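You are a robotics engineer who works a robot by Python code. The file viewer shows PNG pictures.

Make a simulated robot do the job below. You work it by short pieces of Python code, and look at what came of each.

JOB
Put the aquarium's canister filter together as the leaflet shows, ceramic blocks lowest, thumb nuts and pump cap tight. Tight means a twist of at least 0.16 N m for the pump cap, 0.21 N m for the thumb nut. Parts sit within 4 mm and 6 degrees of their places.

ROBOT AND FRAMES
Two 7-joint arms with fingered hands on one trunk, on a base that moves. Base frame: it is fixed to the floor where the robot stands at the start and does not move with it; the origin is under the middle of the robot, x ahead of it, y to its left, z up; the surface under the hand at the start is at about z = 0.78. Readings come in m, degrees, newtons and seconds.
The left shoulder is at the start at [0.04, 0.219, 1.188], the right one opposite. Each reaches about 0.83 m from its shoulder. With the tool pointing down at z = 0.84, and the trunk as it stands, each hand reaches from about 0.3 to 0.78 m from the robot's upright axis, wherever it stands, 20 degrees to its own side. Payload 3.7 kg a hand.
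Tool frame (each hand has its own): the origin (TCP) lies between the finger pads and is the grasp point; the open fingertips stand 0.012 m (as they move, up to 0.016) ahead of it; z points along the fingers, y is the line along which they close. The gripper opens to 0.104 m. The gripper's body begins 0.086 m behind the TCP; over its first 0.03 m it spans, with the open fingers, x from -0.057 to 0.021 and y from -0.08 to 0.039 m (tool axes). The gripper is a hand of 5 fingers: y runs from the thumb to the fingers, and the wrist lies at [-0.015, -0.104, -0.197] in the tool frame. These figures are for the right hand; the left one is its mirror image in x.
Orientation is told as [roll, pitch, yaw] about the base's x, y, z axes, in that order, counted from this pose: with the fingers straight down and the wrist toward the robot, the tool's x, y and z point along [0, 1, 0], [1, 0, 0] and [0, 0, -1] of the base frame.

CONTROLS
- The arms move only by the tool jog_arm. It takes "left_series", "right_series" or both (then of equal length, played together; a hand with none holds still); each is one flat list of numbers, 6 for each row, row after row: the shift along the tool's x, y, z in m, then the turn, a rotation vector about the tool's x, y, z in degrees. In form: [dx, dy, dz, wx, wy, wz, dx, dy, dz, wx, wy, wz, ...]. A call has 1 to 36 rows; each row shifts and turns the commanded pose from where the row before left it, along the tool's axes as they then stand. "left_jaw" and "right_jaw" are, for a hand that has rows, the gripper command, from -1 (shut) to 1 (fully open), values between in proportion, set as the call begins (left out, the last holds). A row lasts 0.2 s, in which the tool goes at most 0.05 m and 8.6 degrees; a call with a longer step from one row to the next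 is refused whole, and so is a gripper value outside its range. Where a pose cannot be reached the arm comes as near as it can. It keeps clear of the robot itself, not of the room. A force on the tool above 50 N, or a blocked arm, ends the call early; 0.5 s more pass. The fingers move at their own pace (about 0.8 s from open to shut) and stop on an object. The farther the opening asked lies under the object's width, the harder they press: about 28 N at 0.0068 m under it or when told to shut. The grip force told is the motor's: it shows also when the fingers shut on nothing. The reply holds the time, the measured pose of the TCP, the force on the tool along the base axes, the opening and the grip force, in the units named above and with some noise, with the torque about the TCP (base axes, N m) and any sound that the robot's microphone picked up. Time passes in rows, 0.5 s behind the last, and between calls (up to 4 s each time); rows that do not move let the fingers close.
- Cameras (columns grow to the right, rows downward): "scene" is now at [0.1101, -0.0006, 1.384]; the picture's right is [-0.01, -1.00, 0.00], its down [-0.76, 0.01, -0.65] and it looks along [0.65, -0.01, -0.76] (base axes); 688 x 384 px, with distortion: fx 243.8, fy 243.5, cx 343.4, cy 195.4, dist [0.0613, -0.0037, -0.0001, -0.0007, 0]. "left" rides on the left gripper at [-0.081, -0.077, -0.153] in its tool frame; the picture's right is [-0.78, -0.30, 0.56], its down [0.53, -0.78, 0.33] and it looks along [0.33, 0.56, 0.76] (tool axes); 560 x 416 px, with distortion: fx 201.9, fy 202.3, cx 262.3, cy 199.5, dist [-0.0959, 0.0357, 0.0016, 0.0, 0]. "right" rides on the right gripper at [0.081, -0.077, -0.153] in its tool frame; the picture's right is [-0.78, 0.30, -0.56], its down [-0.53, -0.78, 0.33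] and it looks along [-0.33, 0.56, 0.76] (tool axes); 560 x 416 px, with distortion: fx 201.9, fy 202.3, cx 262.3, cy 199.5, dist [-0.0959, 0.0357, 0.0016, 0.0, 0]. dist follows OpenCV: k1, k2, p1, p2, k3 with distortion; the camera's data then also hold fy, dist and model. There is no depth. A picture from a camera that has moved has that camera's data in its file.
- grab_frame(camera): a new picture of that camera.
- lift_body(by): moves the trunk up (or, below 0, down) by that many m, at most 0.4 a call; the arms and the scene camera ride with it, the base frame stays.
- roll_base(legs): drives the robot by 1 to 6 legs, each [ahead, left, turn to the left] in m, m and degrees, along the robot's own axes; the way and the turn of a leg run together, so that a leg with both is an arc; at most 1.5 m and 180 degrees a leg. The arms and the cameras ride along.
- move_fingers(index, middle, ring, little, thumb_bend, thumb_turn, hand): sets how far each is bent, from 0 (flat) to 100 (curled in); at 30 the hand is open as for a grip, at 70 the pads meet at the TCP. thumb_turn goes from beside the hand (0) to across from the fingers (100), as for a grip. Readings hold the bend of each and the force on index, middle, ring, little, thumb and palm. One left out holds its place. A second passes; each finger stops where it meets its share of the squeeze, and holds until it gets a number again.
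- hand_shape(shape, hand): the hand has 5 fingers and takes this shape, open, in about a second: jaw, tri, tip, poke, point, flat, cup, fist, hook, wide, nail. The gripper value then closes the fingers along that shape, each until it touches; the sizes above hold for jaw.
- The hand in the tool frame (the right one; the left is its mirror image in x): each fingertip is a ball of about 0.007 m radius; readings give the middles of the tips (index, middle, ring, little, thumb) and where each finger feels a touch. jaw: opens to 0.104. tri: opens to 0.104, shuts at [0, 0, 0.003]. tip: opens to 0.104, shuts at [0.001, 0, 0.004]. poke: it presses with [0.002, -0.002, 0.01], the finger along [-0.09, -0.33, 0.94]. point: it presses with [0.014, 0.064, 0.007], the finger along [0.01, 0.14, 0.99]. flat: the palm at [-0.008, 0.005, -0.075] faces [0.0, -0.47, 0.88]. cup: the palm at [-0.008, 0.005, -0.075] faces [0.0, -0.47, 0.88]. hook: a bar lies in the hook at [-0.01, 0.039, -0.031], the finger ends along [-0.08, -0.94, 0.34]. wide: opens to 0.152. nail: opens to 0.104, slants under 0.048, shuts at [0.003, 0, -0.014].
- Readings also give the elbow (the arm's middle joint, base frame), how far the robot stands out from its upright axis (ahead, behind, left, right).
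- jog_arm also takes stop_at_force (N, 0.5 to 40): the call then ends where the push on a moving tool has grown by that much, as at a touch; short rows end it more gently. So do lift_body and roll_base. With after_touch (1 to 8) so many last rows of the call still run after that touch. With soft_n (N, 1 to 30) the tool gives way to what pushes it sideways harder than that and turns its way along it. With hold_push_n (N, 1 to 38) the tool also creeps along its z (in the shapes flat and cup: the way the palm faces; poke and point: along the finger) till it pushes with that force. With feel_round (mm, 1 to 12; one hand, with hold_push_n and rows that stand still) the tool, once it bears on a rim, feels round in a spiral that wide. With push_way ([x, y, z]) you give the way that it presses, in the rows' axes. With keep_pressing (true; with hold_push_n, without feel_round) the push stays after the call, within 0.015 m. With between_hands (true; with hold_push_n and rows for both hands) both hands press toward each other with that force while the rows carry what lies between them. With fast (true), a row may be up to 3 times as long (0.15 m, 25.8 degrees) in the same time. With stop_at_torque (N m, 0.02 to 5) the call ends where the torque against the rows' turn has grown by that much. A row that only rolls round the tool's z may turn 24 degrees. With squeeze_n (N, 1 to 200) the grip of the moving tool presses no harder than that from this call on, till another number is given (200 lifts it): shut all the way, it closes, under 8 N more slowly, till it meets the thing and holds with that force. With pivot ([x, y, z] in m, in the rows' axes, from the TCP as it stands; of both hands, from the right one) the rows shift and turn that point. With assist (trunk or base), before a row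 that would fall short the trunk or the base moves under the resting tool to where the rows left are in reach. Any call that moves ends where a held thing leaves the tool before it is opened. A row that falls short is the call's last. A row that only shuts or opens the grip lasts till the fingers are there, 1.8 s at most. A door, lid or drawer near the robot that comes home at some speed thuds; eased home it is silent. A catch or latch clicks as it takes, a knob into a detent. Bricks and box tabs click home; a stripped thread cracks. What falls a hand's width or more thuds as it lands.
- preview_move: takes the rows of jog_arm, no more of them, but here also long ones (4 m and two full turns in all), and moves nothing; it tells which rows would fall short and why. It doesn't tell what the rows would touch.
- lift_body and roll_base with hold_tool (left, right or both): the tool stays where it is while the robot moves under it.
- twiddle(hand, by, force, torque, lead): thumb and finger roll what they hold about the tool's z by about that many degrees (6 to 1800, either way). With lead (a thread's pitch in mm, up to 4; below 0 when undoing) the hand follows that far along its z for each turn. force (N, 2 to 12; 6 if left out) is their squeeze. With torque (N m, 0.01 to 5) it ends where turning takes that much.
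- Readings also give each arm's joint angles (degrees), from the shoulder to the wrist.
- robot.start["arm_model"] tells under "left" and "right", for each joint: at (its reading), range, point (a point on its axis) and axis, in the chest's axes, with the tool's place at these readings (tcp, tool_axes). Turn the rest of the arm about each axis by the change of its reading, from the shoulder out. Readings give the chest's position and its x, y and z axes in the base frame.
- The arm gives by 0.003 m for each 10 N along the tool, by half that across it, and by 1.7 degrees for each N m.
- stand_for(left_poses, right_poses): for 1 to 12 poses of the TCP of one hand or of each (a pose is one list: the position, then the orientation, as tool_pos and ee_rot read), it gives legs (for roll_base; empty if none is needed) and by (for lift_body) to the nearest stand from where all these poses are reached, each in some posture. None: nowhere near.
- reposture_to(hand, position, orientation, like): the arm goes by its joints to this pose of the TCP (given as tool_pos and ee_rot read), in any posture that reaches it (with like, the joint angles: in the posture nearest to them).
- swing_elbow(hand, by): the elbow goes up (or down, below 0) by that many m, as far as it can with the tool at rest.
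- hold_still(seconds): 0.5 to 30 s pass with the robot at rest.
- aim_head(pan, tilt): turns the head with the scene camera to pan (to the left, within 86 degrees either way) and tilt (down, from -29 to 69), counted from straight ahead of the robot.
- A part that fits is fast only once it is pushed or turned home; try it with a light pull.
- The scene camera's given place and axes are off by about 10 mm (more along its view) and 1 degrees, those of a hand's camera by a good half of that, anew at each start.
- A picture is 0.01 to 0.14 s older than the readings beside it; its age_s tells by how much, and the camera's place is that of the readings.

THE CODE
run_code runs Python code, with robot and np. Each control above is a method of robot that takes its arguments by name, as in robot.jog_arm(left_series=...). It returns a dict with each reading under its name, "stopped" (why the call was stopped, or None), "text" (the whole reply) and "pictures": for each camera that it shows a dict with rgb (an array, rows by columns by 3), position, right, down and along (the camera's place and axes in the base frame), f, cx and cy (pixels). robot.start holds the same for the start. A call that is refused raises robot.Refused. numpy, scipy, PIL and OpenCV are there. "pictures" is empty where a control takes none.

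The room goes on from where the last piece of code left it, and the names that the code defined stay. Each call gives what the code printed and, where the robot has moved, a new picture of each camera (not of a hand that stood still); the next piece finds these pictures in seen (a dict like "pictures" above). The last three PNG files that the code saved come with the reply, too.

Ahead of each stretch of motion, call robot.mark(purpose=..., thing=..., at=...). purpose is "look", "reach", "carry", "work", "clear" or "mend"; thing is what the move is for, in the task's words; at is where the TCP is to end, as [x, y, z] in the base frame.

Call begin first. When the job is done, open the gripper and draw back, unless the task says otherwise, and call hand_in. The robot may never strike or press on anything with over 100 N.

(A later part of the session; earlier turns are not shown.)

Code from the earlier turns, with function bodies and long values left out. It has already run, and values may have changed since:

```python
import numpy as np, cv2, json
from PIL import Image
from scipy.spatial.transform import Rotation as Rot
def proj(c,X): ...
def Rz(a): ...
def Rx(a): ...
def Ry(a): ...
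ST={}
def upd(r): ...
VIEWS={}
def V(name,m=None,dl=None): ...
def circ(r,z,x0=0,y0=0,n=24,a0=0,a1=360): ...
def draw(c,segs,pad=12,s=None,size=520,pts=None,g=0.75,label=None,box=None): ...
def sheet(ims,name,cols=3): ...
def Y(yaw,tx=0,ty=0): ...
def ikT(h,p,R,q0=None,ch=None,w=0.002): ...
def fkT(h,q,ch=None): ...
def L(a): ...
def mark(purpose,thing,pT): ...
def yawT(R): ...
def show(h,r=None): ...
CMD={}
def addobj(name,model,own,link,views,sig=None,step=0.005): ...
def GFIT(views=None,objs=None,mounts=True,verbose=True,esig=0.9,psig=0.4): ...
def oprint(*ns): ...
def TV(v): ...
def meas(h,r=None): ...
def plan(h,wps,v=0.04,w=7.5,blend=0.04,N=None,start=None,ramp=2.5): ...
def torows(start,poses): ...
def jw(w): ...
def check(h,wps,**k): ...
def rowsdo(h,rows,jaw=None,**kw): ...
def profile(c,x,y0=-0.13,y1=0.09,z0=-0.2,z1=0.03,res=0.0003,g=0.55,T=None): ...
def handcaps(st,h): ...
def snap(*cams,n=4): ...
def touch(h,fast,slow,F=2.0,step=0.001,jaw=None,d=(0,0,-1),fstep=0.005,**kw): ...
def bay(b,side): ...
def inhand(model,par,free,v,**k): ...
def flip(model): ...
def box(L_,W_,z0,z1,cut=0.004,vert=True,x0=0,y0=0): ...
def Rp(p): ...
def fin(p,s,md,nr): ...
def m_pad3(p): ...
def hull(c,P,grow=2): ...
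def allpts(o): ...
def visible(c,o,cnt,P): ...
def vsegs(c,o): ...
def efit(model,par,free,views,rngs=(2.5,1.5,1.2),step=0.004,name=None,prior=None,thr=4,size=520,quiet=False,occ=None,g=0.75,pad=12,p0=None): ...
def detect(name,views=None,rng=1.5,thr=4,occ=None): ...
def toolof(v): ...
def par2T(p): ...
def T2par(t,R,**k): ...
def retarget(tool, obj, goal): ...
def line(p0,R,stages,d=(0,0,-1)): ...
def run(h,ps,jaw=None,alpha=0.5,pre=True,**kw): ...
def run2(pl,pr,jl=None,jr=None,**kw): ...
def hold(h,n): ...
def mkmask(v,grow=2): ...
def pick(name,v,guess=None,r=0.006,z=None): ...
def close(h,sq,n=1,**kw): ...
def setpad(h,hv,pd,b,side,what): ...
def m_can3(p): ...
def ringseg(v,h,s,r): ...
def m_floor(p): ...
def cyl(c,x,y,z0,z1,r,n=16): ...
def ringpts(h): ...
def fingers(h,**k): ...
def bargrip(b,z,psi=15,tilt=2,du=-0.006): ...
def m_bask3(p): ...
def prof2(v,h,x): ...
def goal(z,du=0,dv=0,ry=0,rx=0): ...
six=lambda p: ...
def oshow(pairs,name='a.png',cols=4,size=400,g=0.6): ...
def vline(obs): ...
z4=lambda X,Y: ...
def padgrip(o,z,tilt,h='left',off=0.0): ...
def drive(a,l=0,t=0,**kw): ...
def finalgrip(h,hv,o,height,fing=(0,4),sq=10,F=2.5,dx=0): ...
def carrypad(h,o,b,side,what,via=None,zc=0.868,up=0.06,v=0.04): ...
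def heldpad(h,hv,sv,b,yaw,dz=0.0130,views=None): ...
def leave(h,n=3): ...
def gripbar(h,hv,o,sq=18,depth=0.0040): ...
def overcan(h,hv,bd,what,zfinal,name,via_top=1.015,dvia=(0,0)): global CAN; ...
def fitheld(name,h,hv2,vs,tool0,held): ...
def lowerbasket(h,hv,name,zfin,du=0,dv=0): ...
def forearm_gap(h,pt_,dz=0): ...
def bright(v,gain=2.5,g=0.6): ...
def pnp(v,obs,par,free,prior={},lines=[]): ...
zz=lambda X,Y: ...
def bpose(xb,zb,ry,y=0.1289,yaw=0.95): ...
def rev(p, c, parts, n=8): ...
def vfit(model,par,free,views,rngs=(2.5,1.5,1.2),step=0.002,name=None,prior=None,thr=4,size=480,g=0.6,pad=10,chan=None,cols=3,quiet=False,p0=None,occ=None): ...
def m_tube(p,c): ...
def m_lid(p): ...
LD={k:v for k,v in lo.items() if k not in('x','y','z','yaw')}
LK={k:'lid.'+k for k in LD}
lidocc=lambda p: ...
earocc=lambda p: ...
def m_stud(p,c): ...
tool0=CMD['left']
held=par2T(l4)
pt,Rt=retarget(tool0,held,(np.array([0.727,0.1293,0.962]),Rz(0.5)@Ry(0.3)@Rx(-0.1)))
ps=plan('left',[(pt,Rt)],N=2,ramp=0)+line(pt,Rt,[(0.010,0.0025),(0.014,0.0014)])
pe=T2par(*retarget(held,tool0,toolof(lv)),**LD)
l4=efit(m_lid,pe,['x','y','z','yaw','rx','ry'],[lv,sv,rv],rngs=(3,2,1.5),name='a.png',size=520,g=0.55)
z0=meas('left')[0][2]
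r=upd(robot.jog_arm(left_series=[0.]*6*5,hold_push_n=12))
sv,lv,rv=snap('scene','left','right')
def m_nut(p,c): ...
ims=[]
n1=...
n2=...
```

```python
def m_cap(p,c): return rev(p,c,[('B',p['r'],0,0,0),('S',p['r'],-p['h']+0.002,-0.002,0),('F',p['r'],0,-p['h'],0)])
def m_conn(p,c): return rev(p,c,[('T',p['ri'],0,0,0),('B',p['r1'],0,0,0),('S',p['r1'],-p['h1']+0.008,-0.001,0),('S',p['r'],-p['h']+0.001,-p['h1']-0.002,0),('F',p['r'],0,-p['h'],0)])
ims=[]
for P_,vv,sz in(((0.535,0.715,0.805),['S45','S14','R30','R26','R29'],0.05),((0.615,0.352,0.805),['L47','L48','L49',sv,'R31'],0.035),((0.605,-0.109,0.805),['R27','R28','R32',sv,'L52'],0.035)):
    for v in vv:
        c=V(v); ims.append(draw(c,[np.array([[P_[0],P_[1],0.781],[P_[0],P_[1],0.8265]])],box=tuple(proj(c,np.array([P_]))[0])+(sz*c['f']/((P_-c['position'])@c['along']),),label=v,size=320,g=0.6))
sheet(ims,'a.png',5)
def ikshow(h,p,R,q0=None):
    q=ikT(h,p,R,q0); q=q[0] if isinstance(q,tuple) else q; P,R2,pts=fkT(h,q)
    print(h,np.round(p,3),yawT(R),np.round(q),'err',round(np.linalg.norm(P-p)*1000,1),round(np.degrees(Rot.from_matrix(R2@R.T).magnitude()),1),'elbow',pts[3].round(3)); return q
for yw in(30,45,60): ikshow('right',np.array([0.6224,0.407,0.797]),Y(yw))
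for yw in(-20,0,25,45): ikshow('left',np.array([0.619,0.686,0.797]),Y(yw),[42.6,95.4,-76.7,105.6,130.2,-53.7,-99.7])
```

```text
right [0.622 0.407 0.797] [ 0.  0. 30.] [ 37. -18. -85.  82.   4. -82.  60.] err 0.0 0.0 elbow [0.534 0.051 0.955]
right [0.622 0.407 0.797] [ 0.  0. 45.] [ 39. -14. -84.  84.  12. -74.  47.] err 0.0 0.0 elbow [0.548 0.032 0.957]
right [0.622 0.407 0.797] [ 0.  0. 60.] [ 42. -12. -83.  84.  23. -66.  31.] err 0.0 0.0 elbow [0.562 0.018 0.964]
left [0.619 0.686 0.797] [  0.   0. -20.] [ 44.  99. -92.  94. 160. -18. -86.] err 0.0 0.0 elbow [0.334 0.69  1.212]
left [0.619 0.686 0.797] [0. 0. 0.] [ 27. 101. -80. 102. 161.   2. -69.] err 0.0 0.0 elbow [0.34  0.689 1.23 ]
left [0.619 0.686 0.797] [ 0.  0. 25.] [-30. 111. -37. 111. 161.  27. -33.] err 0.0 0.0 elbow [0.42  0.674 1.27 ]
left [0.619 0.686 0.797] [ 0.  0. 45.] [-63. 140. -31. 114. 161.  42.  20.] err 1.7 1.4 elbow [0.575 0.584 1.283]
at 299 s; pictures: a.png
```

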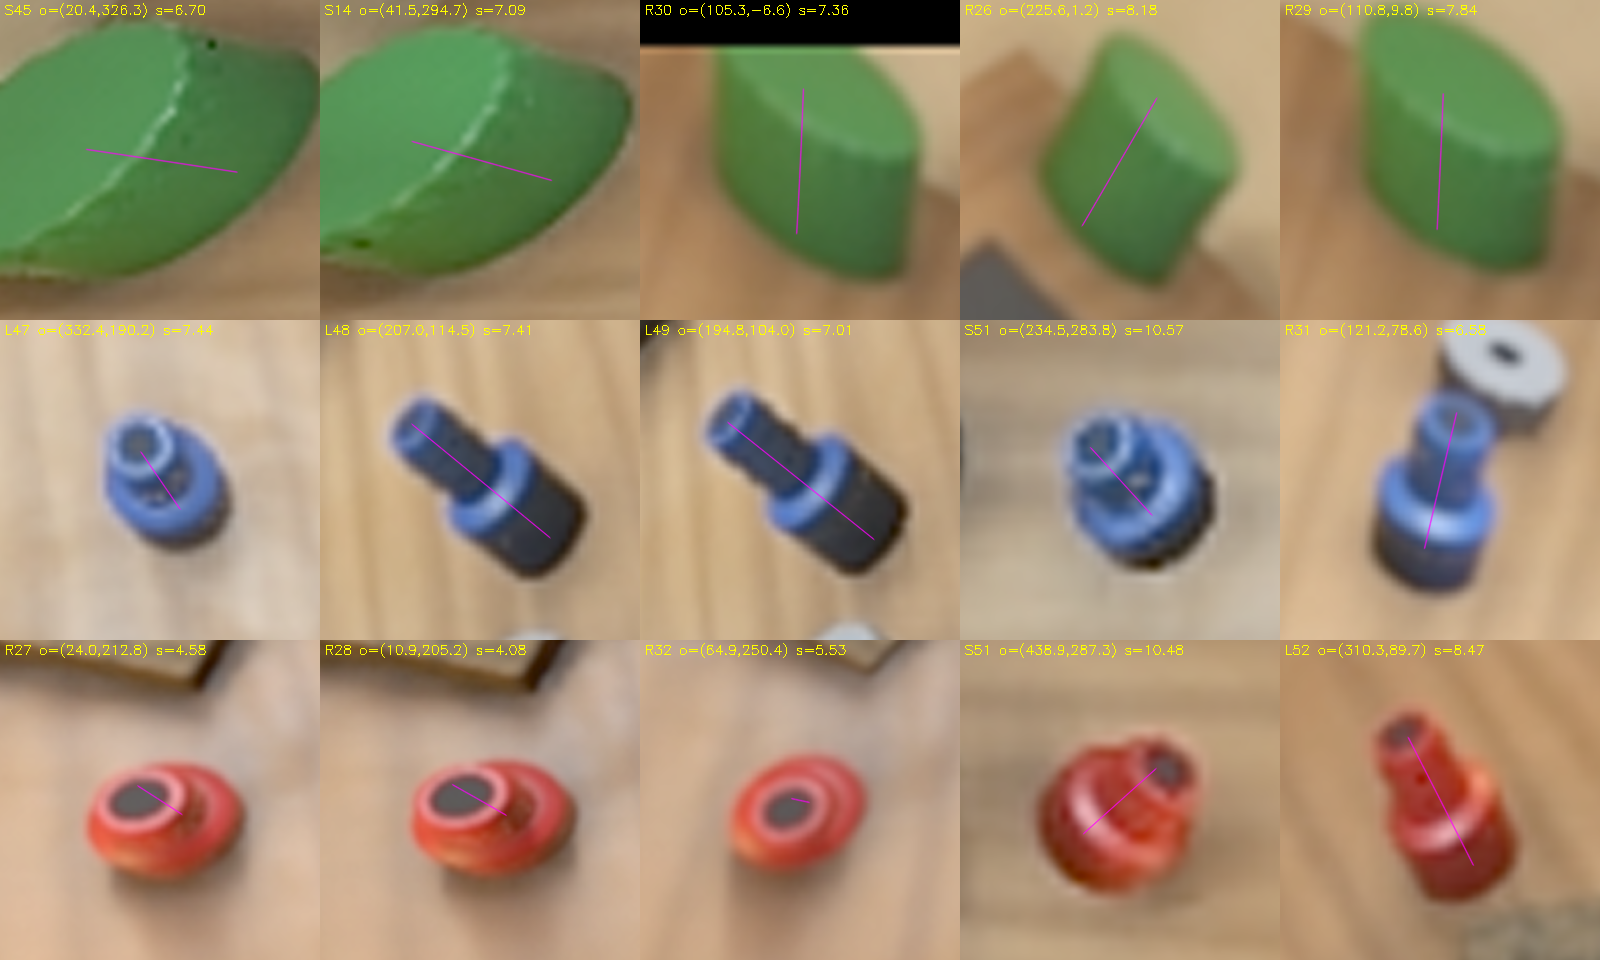

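```python
rng_=np.random.default_rng(0)
def scan(h,p,R,n=60,ch=None,q0=None):
    out=[]
    lim=np.array(robot.start['arm_model'][h]['range'])
    for i in range(n):
        q0_=rng_.uniform(lim[:,0]*0.8,lim[:,1]*0.8)
        q=ikT(h,p,R,q0_,ch); q=q[0] if isinstance(q,tuple) else q; P,R2,pts=fkT(h,q,ch)
        if np.linalg.norm(P-p)<0.001 and Rot.from_matrix(R2@R.T).magnitude()<0.01: out.append((pts[3],np.array(q)))
    out.sort(key=lambda a:(a[1][5]>0,a[0][2])); last=None
    for e,q in out:
        if last is None or np.linalg.norm(e-last)>0.045: print('   ',e.round(3),q.round()); last=e
for yw in(-15,15):
    print('yaw',yw); scan('left',np.array([0.619,0.686,0.797]),Y(yw))
```

```text
yaw -15
    [0.356 0.504 0.901] [ -2.  21.  57.  96.  48. -95. -59.]
    [0.463 0.455 0.903] [  19.   11.   73.   96.   23. -110.  -79.]
    [0.333 0.52  0.909] [ -7.  24.  53.  96.  54. -90. -55.]
    [0.293 0.554 0.936] [-17.  32.  46.  96.  63. -80. -49.]
    [0.269 0.581 0.966] [-25.  38.  42.  96.  70. -71. -45.]
    [0.249 0.626 1.029] [-38.  50.  36.  96.  82. -55. -40.]
    [0.642 0.486 1.109] [  76.   18.  119.   96.  -48.  -96. -139.]
    [0.282 0.681 1.156] [ 105.  107. -138.   96.  112.  -25.  -46.]
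    [0.362 0.688 1.237] [   4.  101.  -61.   96. -161.  -13. -116.]
    [0.413 0.678 1.262] [ 151.   71.  140.   96. -121.  -21. -147.]
    [0.416 0.472 0.895] [  10.   15.   66.   96. -145.  105.  110.]
    [0.363 0.5   0.899] [  -1.   20.   57.   96. -133.   96.  120.]
    [0.306 0.541 0.925] [ -13.   29.   49.   96. -120.   84.  129.]
    [0.275 0.573 0.956] [ -22.   36.   43.   96. -112.   74.  134.]
    [0.254 0.609 1.003] [ -33.   45.   38.   96. -103.   61.  138.]
    [0.62  0.454 1.033] [ 60.  11. 106.  96. 150. 107.  55.]
    [0.249 0.642 1.058] [-45.  56.  35.  96. -93.  48. 141.]
    [0.641 0.483 1.105] [ 75.  17. 118.  96. 133.  96.  42.]
    [0.266 0.671 1.126] [-63.  68.  37.  96. -78.  32. 139.]
    [0.637 0.52  1.167] [ 88.  25. 127.  96. 121.  84.  33.]
    [0.312 0.688 1.195] [  73.  101. -116.   96.  -44.   17.  118.]
    [0.625 0.542 1.197] [ 94.  29. 132.  96. 115.  77.  29.]
    [0.322 0.689 1.206] [  58.  100. -105.   96.  -33.   15.  109.]
    [0.358 0.688 1.234] [  9. 101. -65.  96.  14.  13.  69.]
    [0.566 0.602 1.256] [111.  44. 141.  96.  99.  57.  22.]
    [0.418 0.676 1.264] [149.  70. 141.  96.  62.  22.  31.]
yaw 15
    [0.401 0.428 0.881] [  7.   6.  64. 108.  24. -91. -44.]
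    [0.31  0.487 0.897] [-11.  18.  51. 108.  38. -79. -24.]
    [0.48  0.398 0.899] [ 22.   1.  76. 108.  11. -96. -61.]
    [0.304 0.492 0.9  ] [-13.  19.  50. 108.  38. -78. -23.]
    [0.261 0.538 0.936] [-24.  29.  43. 108.  45. -68. -11.]
    [0.242 0.567 0.965] [-30.  35.  39. 108.  48. -61.  -4.]
    [0.628 0.406 1.031] [  61.    2.  108.  108.  -21.  -93. -102.]
    [0.229 0.629 1.05 ] [-47.  52.  34. 108.  52. -45.  14.]
    [0.653 0.482 1.167] [  88.   17.  129.  108.  -40.  -76. -131.]
    [0.302 0.687 1.196] [  74.  103. -119.  108.   29.  -19.   67.]
    [0.349 0.688 1.237] [ 16. 102. -71. 108.  -4. -16. 110.]
    [0.447 0.664 1.28 ] [142.  64. 144. 108. -45. -26. 169.]
    [0.326 0.474 0.89 ] [  -8.   15.   53.  108. -145.   82.  152.]
    [0.285 0.51  0.912] [ -17.   23.   47.  108. -139.   74.  162.]
    [0.623 0.402 1.021] [ 59.   2. 106. 108. 161.  94.  80.]
    [0.229 0.622 1.038] [ -45.   49.   35.  108. -128.   47. -169.]
    [0.635 0.41  1.043] [ 63.   3. 110. 108. 157.  92.  75.]
    [0.277 0.68  1.166] [  97.  107. -135.  108. -139.   23. -132.]
    [0.311 0.688 1.206] [  63.  102. -110.  108. -157.   18. -105.]
    [0.373 0.685 1.251] [ -5. 104. -55. 108. 161.  17. -51.]
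    [0.425 0.672 1.274] [-31. 112. -39. 108. 140.  23. -20.]
    [0.508 0.636 1.285] [-53. 126. -34. 108. 129.  37.   7.]
at 299 s; pictures: none, as the robot has not moved
```

```python
def pv(h,wps,start=None,full=False):
    r=robot.preview_move(**{h+'_series':L(torows(start or CMD[h],wps))}); print('   ',r['text'].split('\n')[0] if not full else r['text']); return r
CMD['left']=meas('left'); p0,R0_=CMD['left']
for yw in(-20,-10,0,15,30):
    print(yw); N2=np.array([0.619,0.686,0.797])
    r=pv('left',[(p0+[0,0,0.06],R0_),(np.array([0.68,0.40,1.0]),Y(-50)),(N2+[0,0,0.07],Y(yw)),(N2,Y(yw)),(N2+[0,0,0.07],Y(yw)),(np.array([0.70,0.35,1.0]),Y(10)),(np.array([0.726,0.217,1.0]),Y(20)),(np.array([0.726,0.217,0.96]),Y(20)),(np.array([0.726,0.217,0.96]),Y(-70)),(np.array([0.726,0.217,0.96]),Y(-160))])
print(r.keys())
```

```text
-20
    every row is in reach
-10
    every row is in reach
0
    every row is in reach
15
    left hand would fall short: row 6 (row 6: joint 4 at its end (1 is at the shoulder); short by 0.104 m and 1.0 degrees; another posture of the arm reaches the last pose; with assist the robot looks for a place from which the rows are in reach)
30
    left hand would fall short: row 6 (row 6: joint 4 at its end (1 is at the shoulder); short by 0.116 m and 6.0 degrees; another posture of the arm reaches the last pose; with assist the robot looks for a place from which the rows are in reach)
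dict_keys(['stopped', 'text', 'left hand would fall short', 'left fingertips at the last pose, as now bent (base frame)', 'pictures'])
at 299 s; pictures: scene
```

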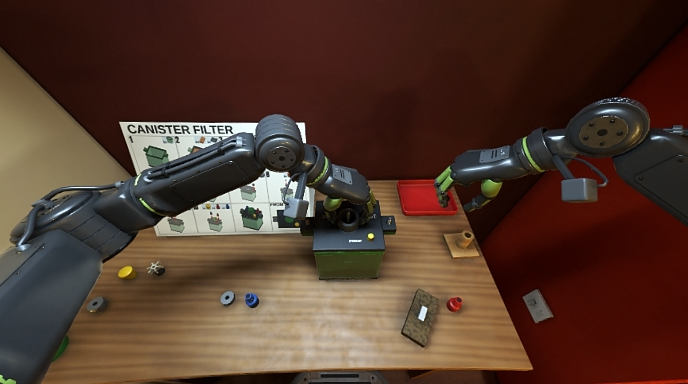

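```python
def jac(h,q,ch=None):
    P,R,_=fkT(h,q,ch); J=np.zeros((6,7))
    for i in range(7):
        d=np.array(q,float); d[i]+=0.01; P2,R2,_=fkT(h,d,ch); J[:3,i]=(P2-P)/0.01; J[3:,i]=Rot.from_matrix(R2@R.T).as_rotvec()/0.01*0.2
    return P,R,J
def simpath(h,q,ps,ch=None,out=None):
    q=np.array(q,float); Q=[]
    for p,R in ps:
        for it in range(4):
            P,R1,J=jac(h,q,ch); e=np.r_[p-P,Rot.from_matrix(R@R1.T).as_rotvec()*0.2]; q=q+J.T@np.linalg.solve(J@J.T+1e-9*np.eye(6),e)
        Q.append(q.copy())
    return np.array(Q)
def swing(h,q,dz,ch=None):
    q=np.array(q,float); P0,R0,pts=fkT(h,q,ch); z0=pts[3][2]
    for i in range(400):
        P,R,J=jac(h,q,ch); n=np.linalg.svd(J)[2][-1]; z=fkT(h,q,ch)[2][3][2]
        if abs(z-z0-dz)<0.003: break
        if (fkT(h,q+n*0.1,ch)[2][3][2]-z)*dz<0: n=-n
        q=simpath(h,q+n*1.0,[(P0,R0)],ch)[-1]
    return q
def simtrip(h,q,wps,start,ch=None):
    for w in wps:
        ps=plan(h,[w],v=0.02,w=5,ramp=0,start=start); Q=simpath(h,q,ps,ch); q=Q[-1]; start=w; _,_,pts=fkT(h,q,ch)
        print('  ',np.round(w[0],3),yawT(w[1]),q.round().astype(int),'elbow',pts[3].round(2),'maxstep',np.abs(np.diff(Q,axis=0)).max().round() if len(Q)>1 else 0)
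    return q
q0=np.array(ST['left_joint angles']); up=(p0+[0,0,0.06],R0_); q1=simpath('left',q0,plan('left',[up],v=0.02,ramp=0))[-1]
SL=np.array([0.726,0.217,0.96])
for dz in(-0.07,-0.12,-0.17):
    q2=swing('left',q1,dz); print('dz',dz,q2.round())
    simtrip('left',q2,[(N2+[0,0,0.07],Y(15)),(N2,Y(15)),(N2+[0,0,0.07],Y(15)),(np.array([0.72,0.33,1.0]),Y(15)),(SL,Y(15)),(SL,Y(-70)),(SL,Y(-150))],up)
```

```text
dz -0.07 [ 60.  17. -46. 107.  72. -92. -11.]
   [0.619 0.686 0.867] [ 0.  0. 15.] [-44  48  47 115  56 -61   9] elbow [0.23 0.62 1.04] maxstep 19.0
   [0.619 0.686 0.797] [ 0.  0. 15.] [-40  45  36 108  51 -51   6] elbow [0.23 0.61 1.02] maxstep 3.0
   [0.619 0.686 0.867] [ 0.  0. 15.] [-44  48  47 115  56 -61   9] elbow [0.23 0.62 1.04] maxstep 3.0
   [0.72 0.33 1.  ] [ 0.  0. 15.] [  46   34  -39  136   32 -124   68] elbow [0.56 0.54 1.02] maxstep 13.0
   [0.726 0.217 0.96 ] [ 0.  0. 15.] [  49   17  -56  125   18 -125   76] elbow [0.6  0.45 1.  ] maxstep 3.0
   [0.726 0.217 0.96 ] [  0.   0. -70.] [ 51  37 -48 117  72 -79  -6] elbow [0.57 0.55 1.04] maxstep 6.0
   [0.726 0.217 0.96 ] [   0.    0. -150.] [  65   20  -57   83  101 -110  -85] elbow [0.64 0.46 1.07] maxstep 6.0
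dz -0.12 [  49.    4.  -31.  107.   59. -108.  -18.]
   [0.619 0.686 0.867] [ 0.  0. 15.] [-15  28  51 115  44 -86 -13] elbow [0.3  0.54 0.92] maxstep 4.0
   [0.619 0.686 0.797] [ 0.  0. 15.] [-16  22  47 108  41 -75 -19] elbow [0.29 0.51 0.91] maxstep 3.0
   [0.619 0.686 0.867] [ 0.  0. 15.] [-15  28  51 115  44 -86 -13] elbow [0.3  0.54 0.92] maxstep 3.0
   [0.72 0.33 1.  ] [ 0.  0. 15.] [  33   13  -21  136    3 -132   36] elbow [0.54 0.44 0.94] maxstep 5.0
   [0.726 0.217 0.96 ] [ 0.  0. 15.] [  32    2  -40  125  -10 -127   47] elbow [0.54 0.37 0.93] maxstep 3.0
   [0.726 0.217 0.96 ] [  0.   0. -70.] [  35   17  -23  117   57 -103  -17] elbow [0.55 0.46 0.95] maxstep 4.0
   [0.726 0.217 0.96 ] [   0.    0. -150.] [  54   10  -37   83   86 -125  -84] elbow [0.62 0.42 1.02] maxstep 4.0
dz -0.17 [  42.  -14.  -15.  107.   38. -124.  -33.]
   [0.619 0.686 0.867] [ 0.  0. 15.] [   5   15   60  115   29 -100  -32] elbow [0.39 0.47 0.89] maxstep 3.0
   [0.619 0.686 0.797] [ 0.  0. 15.] [  2   9  60 108  28 -88 -38] elbow [0.37 0.44 0.88] maxstep 3.0
   [0.619 0.686 0.867] [ 0.  0. 15.] [   5   15   60  115   29 -100  -32] elbow [0.39 0.47 0.89] maxstep 3.0
   [0.72 0.33 1.  ] [ 0.  0. 15.] [  27   -8   -9  136  -24 -128    6] elbow [0.52 0.32 0.92] maxstep 4.0
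   [0.726 0.217 0.96 ] [ 0.  0. 15.] [  20  -17  -28  125  -34 -118   21] elbow [0.47 0.27 0.91] maxstep 3.0
   [0.726 0.217 0.96 ] [  0.   0. -70.] [  29   -6   -6  117   36 -121  -36] elbow [0.53 0.34 0.92] maxstep 4.0
   [0.726 0.217 0.96 ] [   0.    0. -150.] [  48   -2  -19   83   66 -140  -89] elbow [0.6  0.35 0.99] maxstep 3.0
at 299 s; pictures: none, as the robot has not moved
```

```python
cp=vfit(m_cap,dict(x=0.535,y=0.715,z=0.829,r=0.029,h=0.047),['x','y','z','r','h'],['S45','S14','R30','R26','R29','S1'],name='a.png',size=400,step=0.003,rngs=(4,3,2,1.5))
cb=vfit(m_conn,dict(x=0.615,y=0.3515,z=0.8265,ri=0.004,r1=0.007,r=0.012,h=0.0455,h1=0.024),['x','y','z','ri','r1','r','h'],['L47','L48','L49',sv,'R31','S45'],name='b.png',size=400,step=0.0015)
qh=ikT('left',N2+[0,0,0.05],Y(15),[-25,35,48,113,48,-72,-3])[0]; print(qh.round())
for f in np.linspace(0,1,11):
    q=q1+(qh-q1)*f; P,R,pts=fkT('left',q); print(P.round(3),yawT(R),'elbow',pts[3].round(2),'wrist',pts[5].round(2))
```

```text
{'x': (0.5385, 0.09), 'y': (0.7288, 0.33), 'z': (0.8247, 0.32), 'r': (0.028, 0.09), 'h': (0.0431, 0.31)} med 0.23 n 436
{'x': (0.6152, 0.06), 'y': (0.3502, 0.1), 'z': (0.8262, 0.19), 'ri': (0.0043, 0.14), 'r1': (0.0074, 0.1), 'r': (0.0122, 0.08), 'h': (0.0446, 0.29)} med 0.18 n 521
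[-27.  35.  46. 113.  49. -73.  -5.]
[0.726 0.129 1.023] [  1.9   0.4 -83.1] elbow [0.64 0.49 1.12] wrist [0.72 0.23 1.22]
[0.74  0.135 1.026] [ -1.5  -7.4 -77.3] elbow [0.62 0.5  1.07] wrist [0.73 0.26 1.21]
[0.759 0.155 1.023] [ -5.6 -13.4 -69.1] elbow [0.6  0.51 1.03] wrist [0.74 0.3  1.19]
[0.779 0.19  1.01 ] [-10.2 -17.2 -59. ] elbow [0.56 0.51 1.  ] wrist [0.74 0.35 1.16]
[0.794 0.238 0.988] [-14.5 -18.5 -47.7] elbow [0.53 0.52 0.97] wrist [0.73 0.4  1.13]
[0.801 0.299 0.958] [-17.6 -17.5 -36. ] elbow [0.48 0.53 0.95] wrist [0.72 0.45 1.1 ]
[0.794 0.369 0.923] [-18.9 -14.6 -24.5] elbow [0.44 0.54 0.93] wrist [0.69 0.5  1.07]
[0.772 0.446 0.889] [-17.7 -10.7 -13.7] elbow [0.39 0.54 0.93] wrist [0.66 0.55 1.05]
[0.734 0.527 0.861] [-14.   -6.5  -3.6] elbow [0.34 0.55 0.93] wrist [0.61 0.6  1.04]
[0.682 0.608 0.846] [-8.  -2.7  6. ] elbow [0.3  0.56 0.94] wrist [0.56 0.64 1.03]
[0.619 0.686 0.847] [ 0. -0. 15.] elbow [0.26 0.57 0.96] wrist [0.51 0.67 1.04]
at 299 s; pictures: a.png, b.png
```

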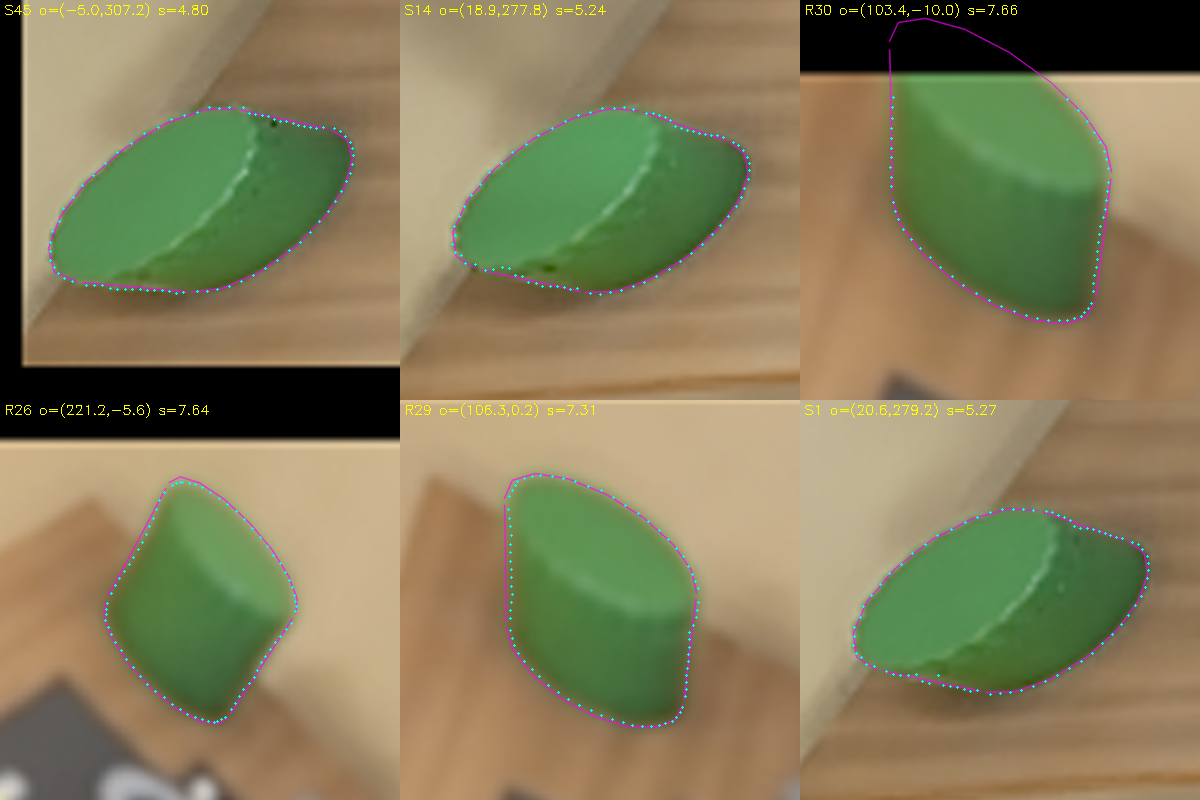

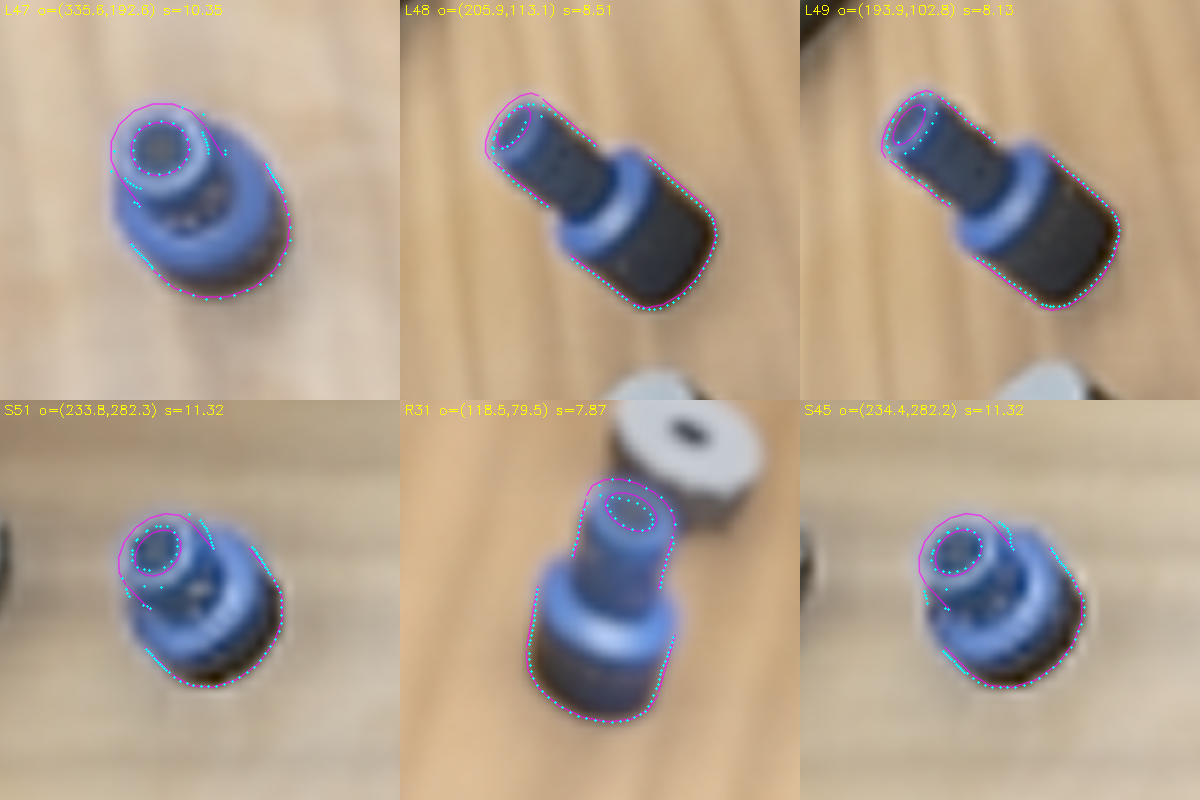

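```python
N1=np.array([0.6224,0.4071,0.7965]); N2=np.array([0.6193,0.686,0.7965]); SR=np.array([0.7285,0.041,0.96])
CMD['right']=meas('right')
print('right'); simtrip('right',ST['right_joint angles'],[(np.array([0.65,0.15,1.02]),Y(55)),(N1+[0,0,0.1],Y(45)),(N1,Y(45)),(N1+[0,0,0.1],Y(45)),(np.array([0.65,0.25,1.02]),Y(70)),(SR+[0,0,0.04],Y(160)),(SR,Y(160)),(SR,Y(80)),(SR,Y(0))],CMD['right'])
q2=swing('left',q1,-0.095); print('left',q2.round())
_=simtrip('left',q2,[(N2+[0,0,0.12],Y(10)),(N2,Y(10)),(N2+[0,0,0.12],Y(10)),(np.array([0.72,0.33,1.0]),Y(-5)),(SL,Y(-5)),(SL,Y(-80)),(SL,Y(-160))],up)
```

```text
right
   [0.65 0.15 1.02] [ 0.  0. 55.] [ 67  30 -60 134  63 -88  38] elbow [ 0.62 -0.21  1.09] maxstep 5.0
   [0.622 0.407 0.896] [ 0.  0. 45.] [ 59 -16 -86  93  29 -83  57] elbow [0.61 0.04 1.04] maxstep 4.0
   [0.622 0.407 0.796] [ 0.  0. 45.] [ 51 -14 -94  84  21 -71  59] elbow [0.59 0.03 1.  ] maxstep 2.0
   [0.622 0.407 0.896] [ 0.  0. 45.] [ 59 -16 -86  93  29 -83  57] elbow [0.61 0.04 1.04] maxstep 2.0
   [0.65 0.25 1.02] [ 0.  0. 70.] [ 70  13 -66 119  64 -83  26] elbow [ 0.65 -0.12  1.09] maxstep 4.0
   [0.728 0.041 1.   ] [  0.   0. 160.] [  72   25  -60   83  109 -117  -94] elbow [ 0.64 -0.18  1.11] maxstep 7.0
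   [0.728 0.041 0.96 ] [  0.   0. 160.] [  68   25  -62   82  105 -114  -97] elbow [ 0.63 -0.18  1.09] maxstep 1.0
   [0.728 0.041 0.96 ] [ 0.  0. 80.] [ 56  47 -53 113  88 -74 -24] elbow [ 0.55 -0.29  1.07] maxstep 6.0
   [0.728 0.041 0.96 ] [0. 0. 0.] [  54   37  -59  132   35 -105   70] elbow [ 0.58 -0.24  1.04] maxstep 6.0
left [ 55.  11. -39. 107.  67. -99. -13.]
   [0.619 0.686 0.916] [ 0.  0. 10.] [-23  40  53 116  56 -85  -7] elbow [0.27 0.59 0.97] maxstep 6.0
   [0.619 0.686 0.796] [ 0.  0. 10.] [-24  30  43 106  49 -68 -17] elbow [0.26 0.54 0.94] maxstep 2.0
   [0.619 0.686 0.916] [ 0.  0. 10.] [-23  40  53 116  56 -85  -7] elbow [0.27 0.59 0.97] maxstep 2.0
   [0.72 0.33 1.  ] [ 0.  0. -5.] [  37   33  -25  137   36 -115   43] elbow [0.53 0.54 0.99] maxstep 6.0
   [0.726 0.217 0.96 ] [ 0.  0. -5.] [  41   18  -46  129   19 -115   52] elbow [0.57 0.46 0.97] maxstep 3.0
   [0.726 0.217 0.96 ] [  0.   0. -80.] [ 45  29 -38 113  73 -89 -20] elbow [0.57 0.52 1.  ] maxstep 5.0
   [0.726 0.217 0.96 ] [   0.    0. -160.] [  62   14  -51   80   96 -120  -92] elbow [0.64 0.44 1.06] maxstep 5.0
at 299 s; pictures: none, as the robot has not moved
```

```python
CMD['left']=meas('left'); p0,R0_=CMD['left']
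mark('clear','lid (pump head)',p0+[0,0,0.06])
ps=hold('left',2)+line(p0,R0_,[(0.005,0.005),(0.012,0.012),(0.036,0.018),(0.008,0.008)],d=(0,0,1))
r=run('left',ps,jaw=0.058)
mark('reach','thumb nuts',N2)
r=upd(robot.swing_elbow(hand='left',by=-0.095)); show('left',r); CMD['left']=meas('left')
sv,lv,rv=snap('scene','left','right')
```

```text
left t 302.1 p [0.7261 0.1292 1.0183] rpy [  1.8   0.4 -83.1] F [-0.5  0.2  0.1] M [-0.03 -0.02 -0.01] w 0.0588 g 0.0 ff [0.0, 0.0, 0.0, 0.0, 0.0, 0.0] bend [48.0, 47.0, 95.0, 96.0, 47.0, 100.0]
   q [72.7, 25.7, -63.8, 108.2, 82.3, -75.4, -6.6] elbow [0.638 0.495 1.113] chest [0.3193 0.1526 1.1905] stopped: None
    left joints allow a turn about the tool's z of : [160.0, -170.0]
   err mm [-0.4  0.1 -6. ] deg [ 0.04  0.08 -0.02]
left t 303.3 p [0.7264 0.1296 1.0182] rpy [  1.7   0.9 -83.2] F [-0.2  0.8  0.4] M [ 0.01  0.   -0.01] w 0.0587 g 0.1 ff [0.0, 0.0, 0.1, 0.0, 0.0, 0.1] bend [48.0, 47.0, 95.0, 96.0, 47.0, 100.0]
   q [53.9, 11.1, -38.8, 107.9, 66.3, -99.6, -13.3] elbow [0.618 0.422 1.017] chest [0.3192 0.1522 1.1905] stopped: None
views ['S52', 'L54', 'R38']
at 303 s; pictures: scene, left
```

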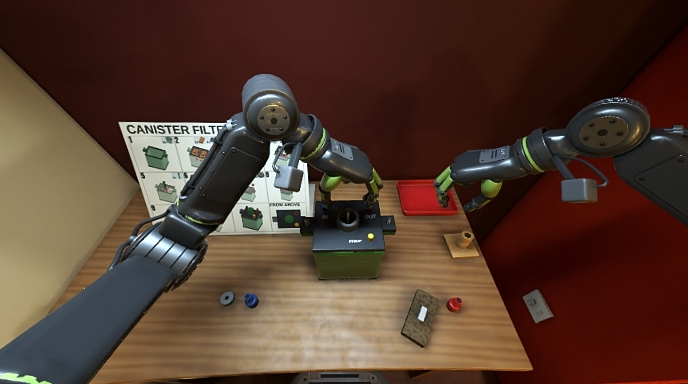

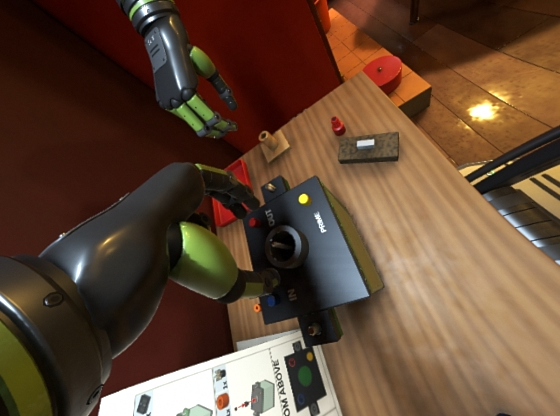

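```python
addobj('onL',m_lid,dict(x=0.7278,y=0.1292,z=0.9437,yaw=0.7),LK,[lv,sv,rv],step=0.004)
for rg in(2,1.5,1.2):
    detect('onL',rng=rg); GFIT(verbose=False)
oprint('onL'); print([VIEWS[v]['dl'].round(2) for v in (sv,lv,rv)]); oshow([('onL',v) for v in(lv,sv,rv)],cols=3,size=520,g=0.5)
CMD['right']=meas('right')
pl=plan('left',[(np.array([0.68,0.36,1.015]),Y(-42),0.08),(N2+[0,0,0.13],Y(10),0.07),(N2+[0,0,0.026],Y(10))],v=0.036,w=7,ramp=3)
pr=plan('right',[(np.array([0.67,0.05,1.025]),Y(58),0.06),(np.array([0.632,0.30,1.0]),Y(45),0.08),(N1+[0,0,0.13],Y(40),0.06),(N1+[0,0,0.026],Y(40))],N=len(pl),ramp=3)
QL=simpath('left',ST['left_joint angles'],pl); QR=simpath('right',ST['right_joint angles'],pr)
for a,b,ql,qr in zip(pl,pr,QL,QR):
    A=fkT('left',ql)[2]; B=fkT('right',qr)[2]
    sa=np.concatenate([np.linspace(A[3],A[5],8),np.linspace(A[5],a[0],8)]); sb=np.concatenate([np.linspace(B[3],B[5],8),np.linspace(B[5],b[0],8)])
    print(a[0].round(3),b[0].round(3),'gap',np.linalg.norm(sa[:,None]-sb[None],axis=-1).min().round(3),'elb',A[3].round(2),B[3].round(2),ql.round().astype(int),qr.round().astype(int))
```

```text
onL {'x': (0.7264, 0.7), 'y': (0.1288, 0.7), 'z': (0.9444, 1.1), 'yaw': (0.93, 0.2)}
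[array([ 0.1 ,  0.34, -0.09,  0.03, -0.01,  0.  ]), array([0.08, 0.1 , 0.06, 0.01, 0.  , 0.  ]), array([ 0.41, -0.07, -0.03, -0.  , -0.02, -0.01])]
[0.725 0.135 1.019] [ 0.736 -0.086  0.995] gap 0.222 elb [0.62 0.43 1.02] [ 0.48 -0.35  1.12] [  53   12  -38  109   66 -100  -13] [ 53  67 -44 114  97 -72 -25]
[0.721 0.153 1.018] [ 0.729 -0.071  0.998] gap 0.225 elb [0.61 0.44 1.01] [ 0.48 -0.35  1.12] [  52   15  -37  112   66 -100  -10] [ 53  66 -45 117  95 -71 -21]
[0.715 0.182 1.018] [ 0.717 -0.046  1.004] gap 0.229 elb [0.6  0.46 1.01] [ 0.49 -0.35  1.11] [  49   19  -34  117   66 -101   -6] [ 55  64 -45 121  91 -71 -13]
[0.708 0.217 1.017] [ 0.703 -0.017  1.01 ] gap 0.235 elb [0.58 0.49 1.  ] [ 0.5  -0.34  1.11] [  46   24  -30  123   66 -102   -2] [ 57  61 -47 126  87 -73  -4]
[0.701 0.253 1.017] [0.689 0.013 1.016] gap 0.24 elb [0.56 0.52 1.  ] [ 0.52 -0.33  1.11] [  43   29  -25  128   67 -103    2] [ 59  57 -48 130  83 -75   6]
[0.694 0.288 1.016] [0.677 0.044 1.02 ] gap 0.245 elb [0.54 0.55 1.  ] [ 0.54 -0.31  1.1 ] [  38   35  -19  131   68 -103    4] [ 61  52 -51 133  78 -78  15]
[0.687 0.323 1.014] [0.668 0.076 1.021] gap 0.248 elb [0.51 0.57 1.  ] [ 0.57 -0.28  1.1 ] [  33   40  -13  134   69 -102    6] [ 63  45 -54 135  73 -81  24]
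[0.681 0.358 1.01 ] [0.661 0.108 1.019] gap 0.251 elb [0.48 0.59 1.  ] [ 0.6  -0.25  1.09] [  27   45   -5  136   71 -100    6] [ 65  38 -57 135  67 -84  32]
[0.674 0.393 1.004] [0.656 0.141 1.016] gap 0.253 elb [0.44 0.61 1.  ] [ 0.62 -0.22  1.09] [ 18  49   4 137  71 -98   6] [ 67  31 -61 134  62 -87  39]
[0.667 0.428 0.997] [0.651 0.174 1.013] gap 0.255 elb [0.41 0.62 1.  ] [ 0.63 -0.18  1.09] [  8  50  14 137  70 -96   6] [ 68  24 -64 132  57 -90  44]
[0.661 0.462 0.987] [0.646 0.207 1.009] gap 0.256 elb [0.37 0.62 0.99] [ 0.65 -0.14  1.08] [ -1  50  23 137  69 -95   4] [ 68  17 -67 129  53 -92  49]
[0.655 0.496 0.978] [0.641 0.24  1.006] gap 0.258 elb [0.35 0.61 0.98] [ 0.65 -0.11  1.08] [ -7  47  32 135  67 -95   1] [ 69  10 -70 126  49 -94  54]
[0.648 0.53  0.969] [0.637 0.272 0.999] gap 0.26 elb [0.33 0.6  0.98] [ 0.66 -0.07  1.08] [-12  45  38 133  65 -95  -2] [ 69   4 -73 121  46 -95  58]
[0.642 0.565 0.959] [0.633 0.304 0.989] gap 0.263 elb [0.31 0.6  0.97] [ 0.65 -0.04  1.08] [-15  42  43 130  63 -94  -4] [ 69  -1 -76 116  42 -95  60]
[0.636 0.599 0.95 ] [0.629 0.334 0.975] gap 0.266 elb [0.3  0.59 0.97] [ 0.65 -0.01  1.08] [-17  41  47 127  61 -93  -6] [ 68  -6 -79 111  39 -94  61]
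[0.63  0.629 0.942] [0.626 0.362 0.957] gap 0.268 elb [0.3  0.58 0.96] [0.64 0.01 1.07] [-18  39  50 124  58 -92  -6] [ 67 -11 -81 105  36 -92  63]
[0.626 0.65  0.932] [0.624 0.386 0.935] gap 0.264 elb [0.29 0.58 0.96] [0.63 0.03 1.06] [-19  38  51 123  54 -91  -3] [ 65 -15 -84  99  33 -90  64]
[0.621 0.676 0.91 ] [0.623 0.402 0.905] gap 0.273 elb [0.29 0.57 0.96] [0.62 0.04 1.05] [-20  36  52 118  53 -87  -8] [ 62 -17 -88  94  30 -86  65]
[0.619 0.686 0.876] [0.622 0.407 0.873] gap 0.279 elb [0.28 0.56 0.95] [0.61 0.04 1.04] [-21  34  51 114  52 -82 -13] [ 60 -17 -91  91  27 -82  66]
[0.619 0.686 0.846] [0.622 0.407 0.845] gap 0.279 elb [0.27 0.55 0.94] [0.61 0.04 1.03] [-21  31  49 111  50 -78 -16] [ 57 -16 -94  88  25 -79  66]
[0.619 0.686 0.828] [0.622 0.407 0.828] gap 0.279 elb [0.27 0.54 0.94] [0.6  0.04 1.02] [-21  30  47 109  49 -75 -17] [ 56 -16 -95  87  24 -77  67]
[0.619 0.686 0.822] [0.622 0.407 0.822] gap 0.279 elb [0.27 0.54 0.94] [0.6  0.04 1.02] [-21  29  47 109  49 -75 -18] [ 56 -16 -96  86  23 -76  67]
at 303 s; pictures: a.png
```

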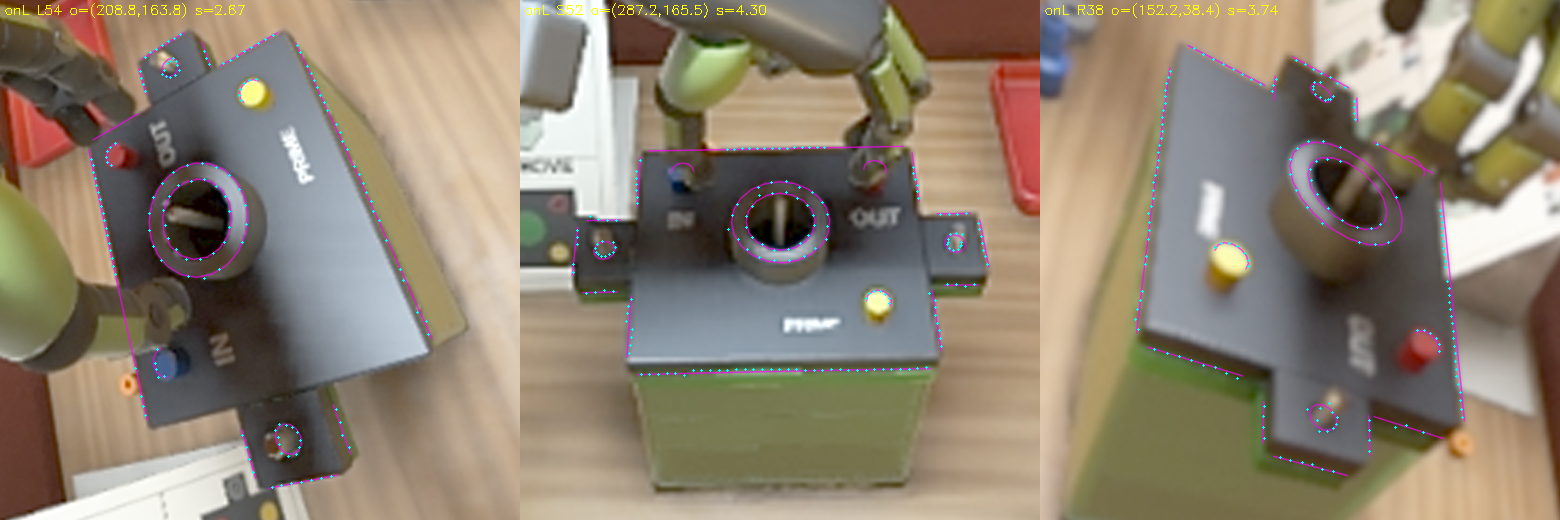

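```python
r=run2(pl,pr,jl=0.034,jr=0.034)
sv,lv,rv=snap('scene','left','right')
```

```text
left t 308.9 p [0.6167 0.6852 0.8214] rpy [-0.   0.1 10.1] F [0.7 0.3 0.2] M [ 0.02 -0.   -0.06] w 0.0339 g 0.1 ff [0.0, 0.0, 0.0, 0.0, 0.0, 0.0] bend [57.0, 57.0, 95.0, 96.0, 57.0, 100.0]
   q [-23.6, 30.2, 45.7, 110.2, 49.5, -73.0, -15.0] elbow [0.262 0.545 0.942] chest [0.3157 0.1584 1.1904] stopped: None
    left joints allow a turn about the tool's z of : [180.0, -130.0]
    right joints allow a turn about the tool's z of : [10.0, -90.0]
   err mm [-1.8 -1.4 -1.1] deg [-0.11  0.09  0.11]
right t 308.9 p [0.6241 0.4089 0.8225] rpy [-0.1  0.1 40.1] F [ 0.7 -0.1  0.7] M [-0.01  0.02  0.  ] w 0.0307 g 0.0 ff [0.0, 0.0, 0.0, 0.1, 0.1, 0.0] bend [56.0, 57.0, 95.0, 96.0, 58.0, 100.0]
   q [51.9, -15.1, -92.1, 87.0, 20.2, -77.6, 62.6] elbow [0.594 0.035 1.003] chest [0.3157 0.1584 1.1904] stopped: None
   err mm [ 0.9  1.9 -0. ] deg [-0.08  0.08  0.08]
views ['S53', 'L55', 'R39']
at 309 s; pictures: scene, right, left
```

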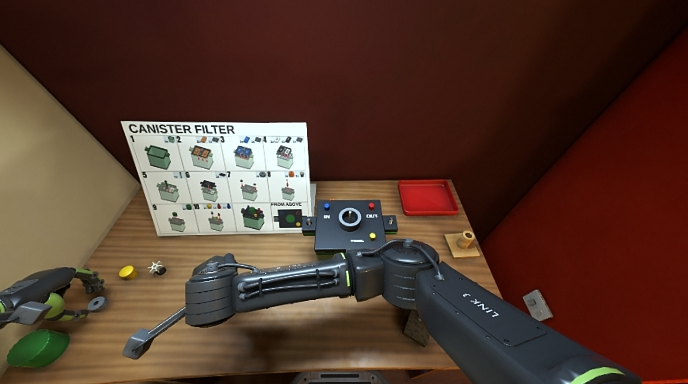

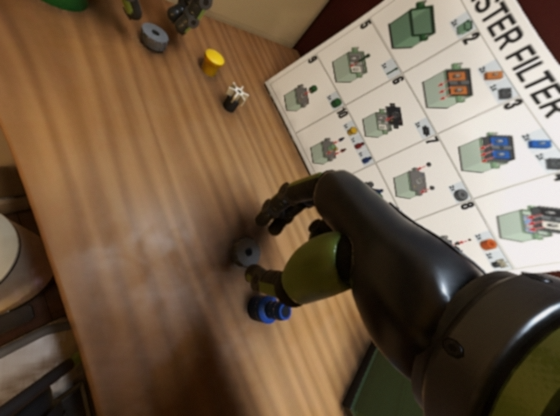

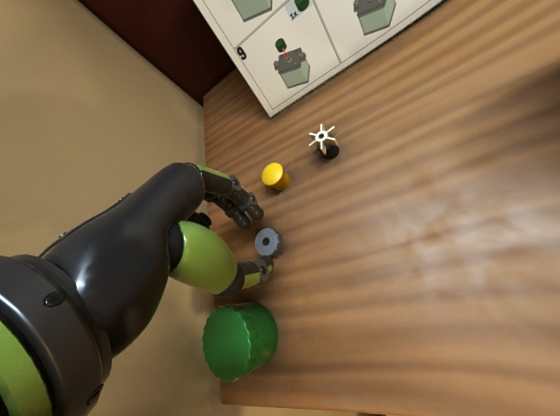

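```python
def m_nut(p,c): return rev(p,c,[('T',p['ri'],0,0,0),('T',p['r']-0.0002,0,0,0),('F',p['r'],0,-p['h'],0)])
VIEWS[lv]['mask']=None; VIEWS[rv]['mask']=None
n1.update(ri=0.0041); n2.update(ri=0.0041)
a1=vfit(m_nut,n1,['x','y','z'],[rv],prior=dict(z=0.3),size=520,step=0.0015,g=0.5,thr=2.5); ims=vfit.ims
a2=vfit(m_nut,n2,['x','y','z'],[lv],prior=dict(z=0.3),size=520,step=0.0015,g=0.5); ims+=vfit.ims
sheet(ims,'a.png')
print(ST['left_fingertips'],ST['right_fingertips'],toolof(lv)[0],toolof(rv)[0])
Image.fromarray(cv2.resize((255*(V(lv)['rgb'][100:300,220:370]/255.)**0.6).astype(np.uint8),None,fx=5,fy=5,interpolation=cv2.INTER_CUBIC)).save('b.png')
Image.fromarray(cv2.resize((255*(V(rv)['rgb'][0:130,120:280]/255.)**0.6).astype(np.uint8),None,fx=6,fy=6,interpolation=cv2.INTER_CUBIC)).save('c.png')
```

```text
{'x': (0.6198, 0.22), 'y': (0.408, 0.15), 'z': (0.7987, 0.29)} med 0.44 n 72
{'x': (0.6199, 0.17), 'y': (0.6861, 0.2), 'z': (0.799, 0.29)} med 0.29 n 77
[[-0.0088, 0.0244, 0.0042], [0.0086, 0.024, 0.0039], [0.0246, -0.0071, -0.0544], [0.0356, -0.0087, -0.062], [0.0, -0.0248, 0.0028]] [[0.0088, 0.0244, 0.004], [-0.0081, 0.023, 0.0039], [-0.0253, -0.0068, -0.0546], [-0.0361, -0.0081, -0.0615], [-0.0007, -0.0248, 0.0028]] [0.61839062 0.68385255 0.82119101] [0.62228012 0.40930513 0.82231278]
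at 309 s; pictures: a.png, b.png, c.png
```

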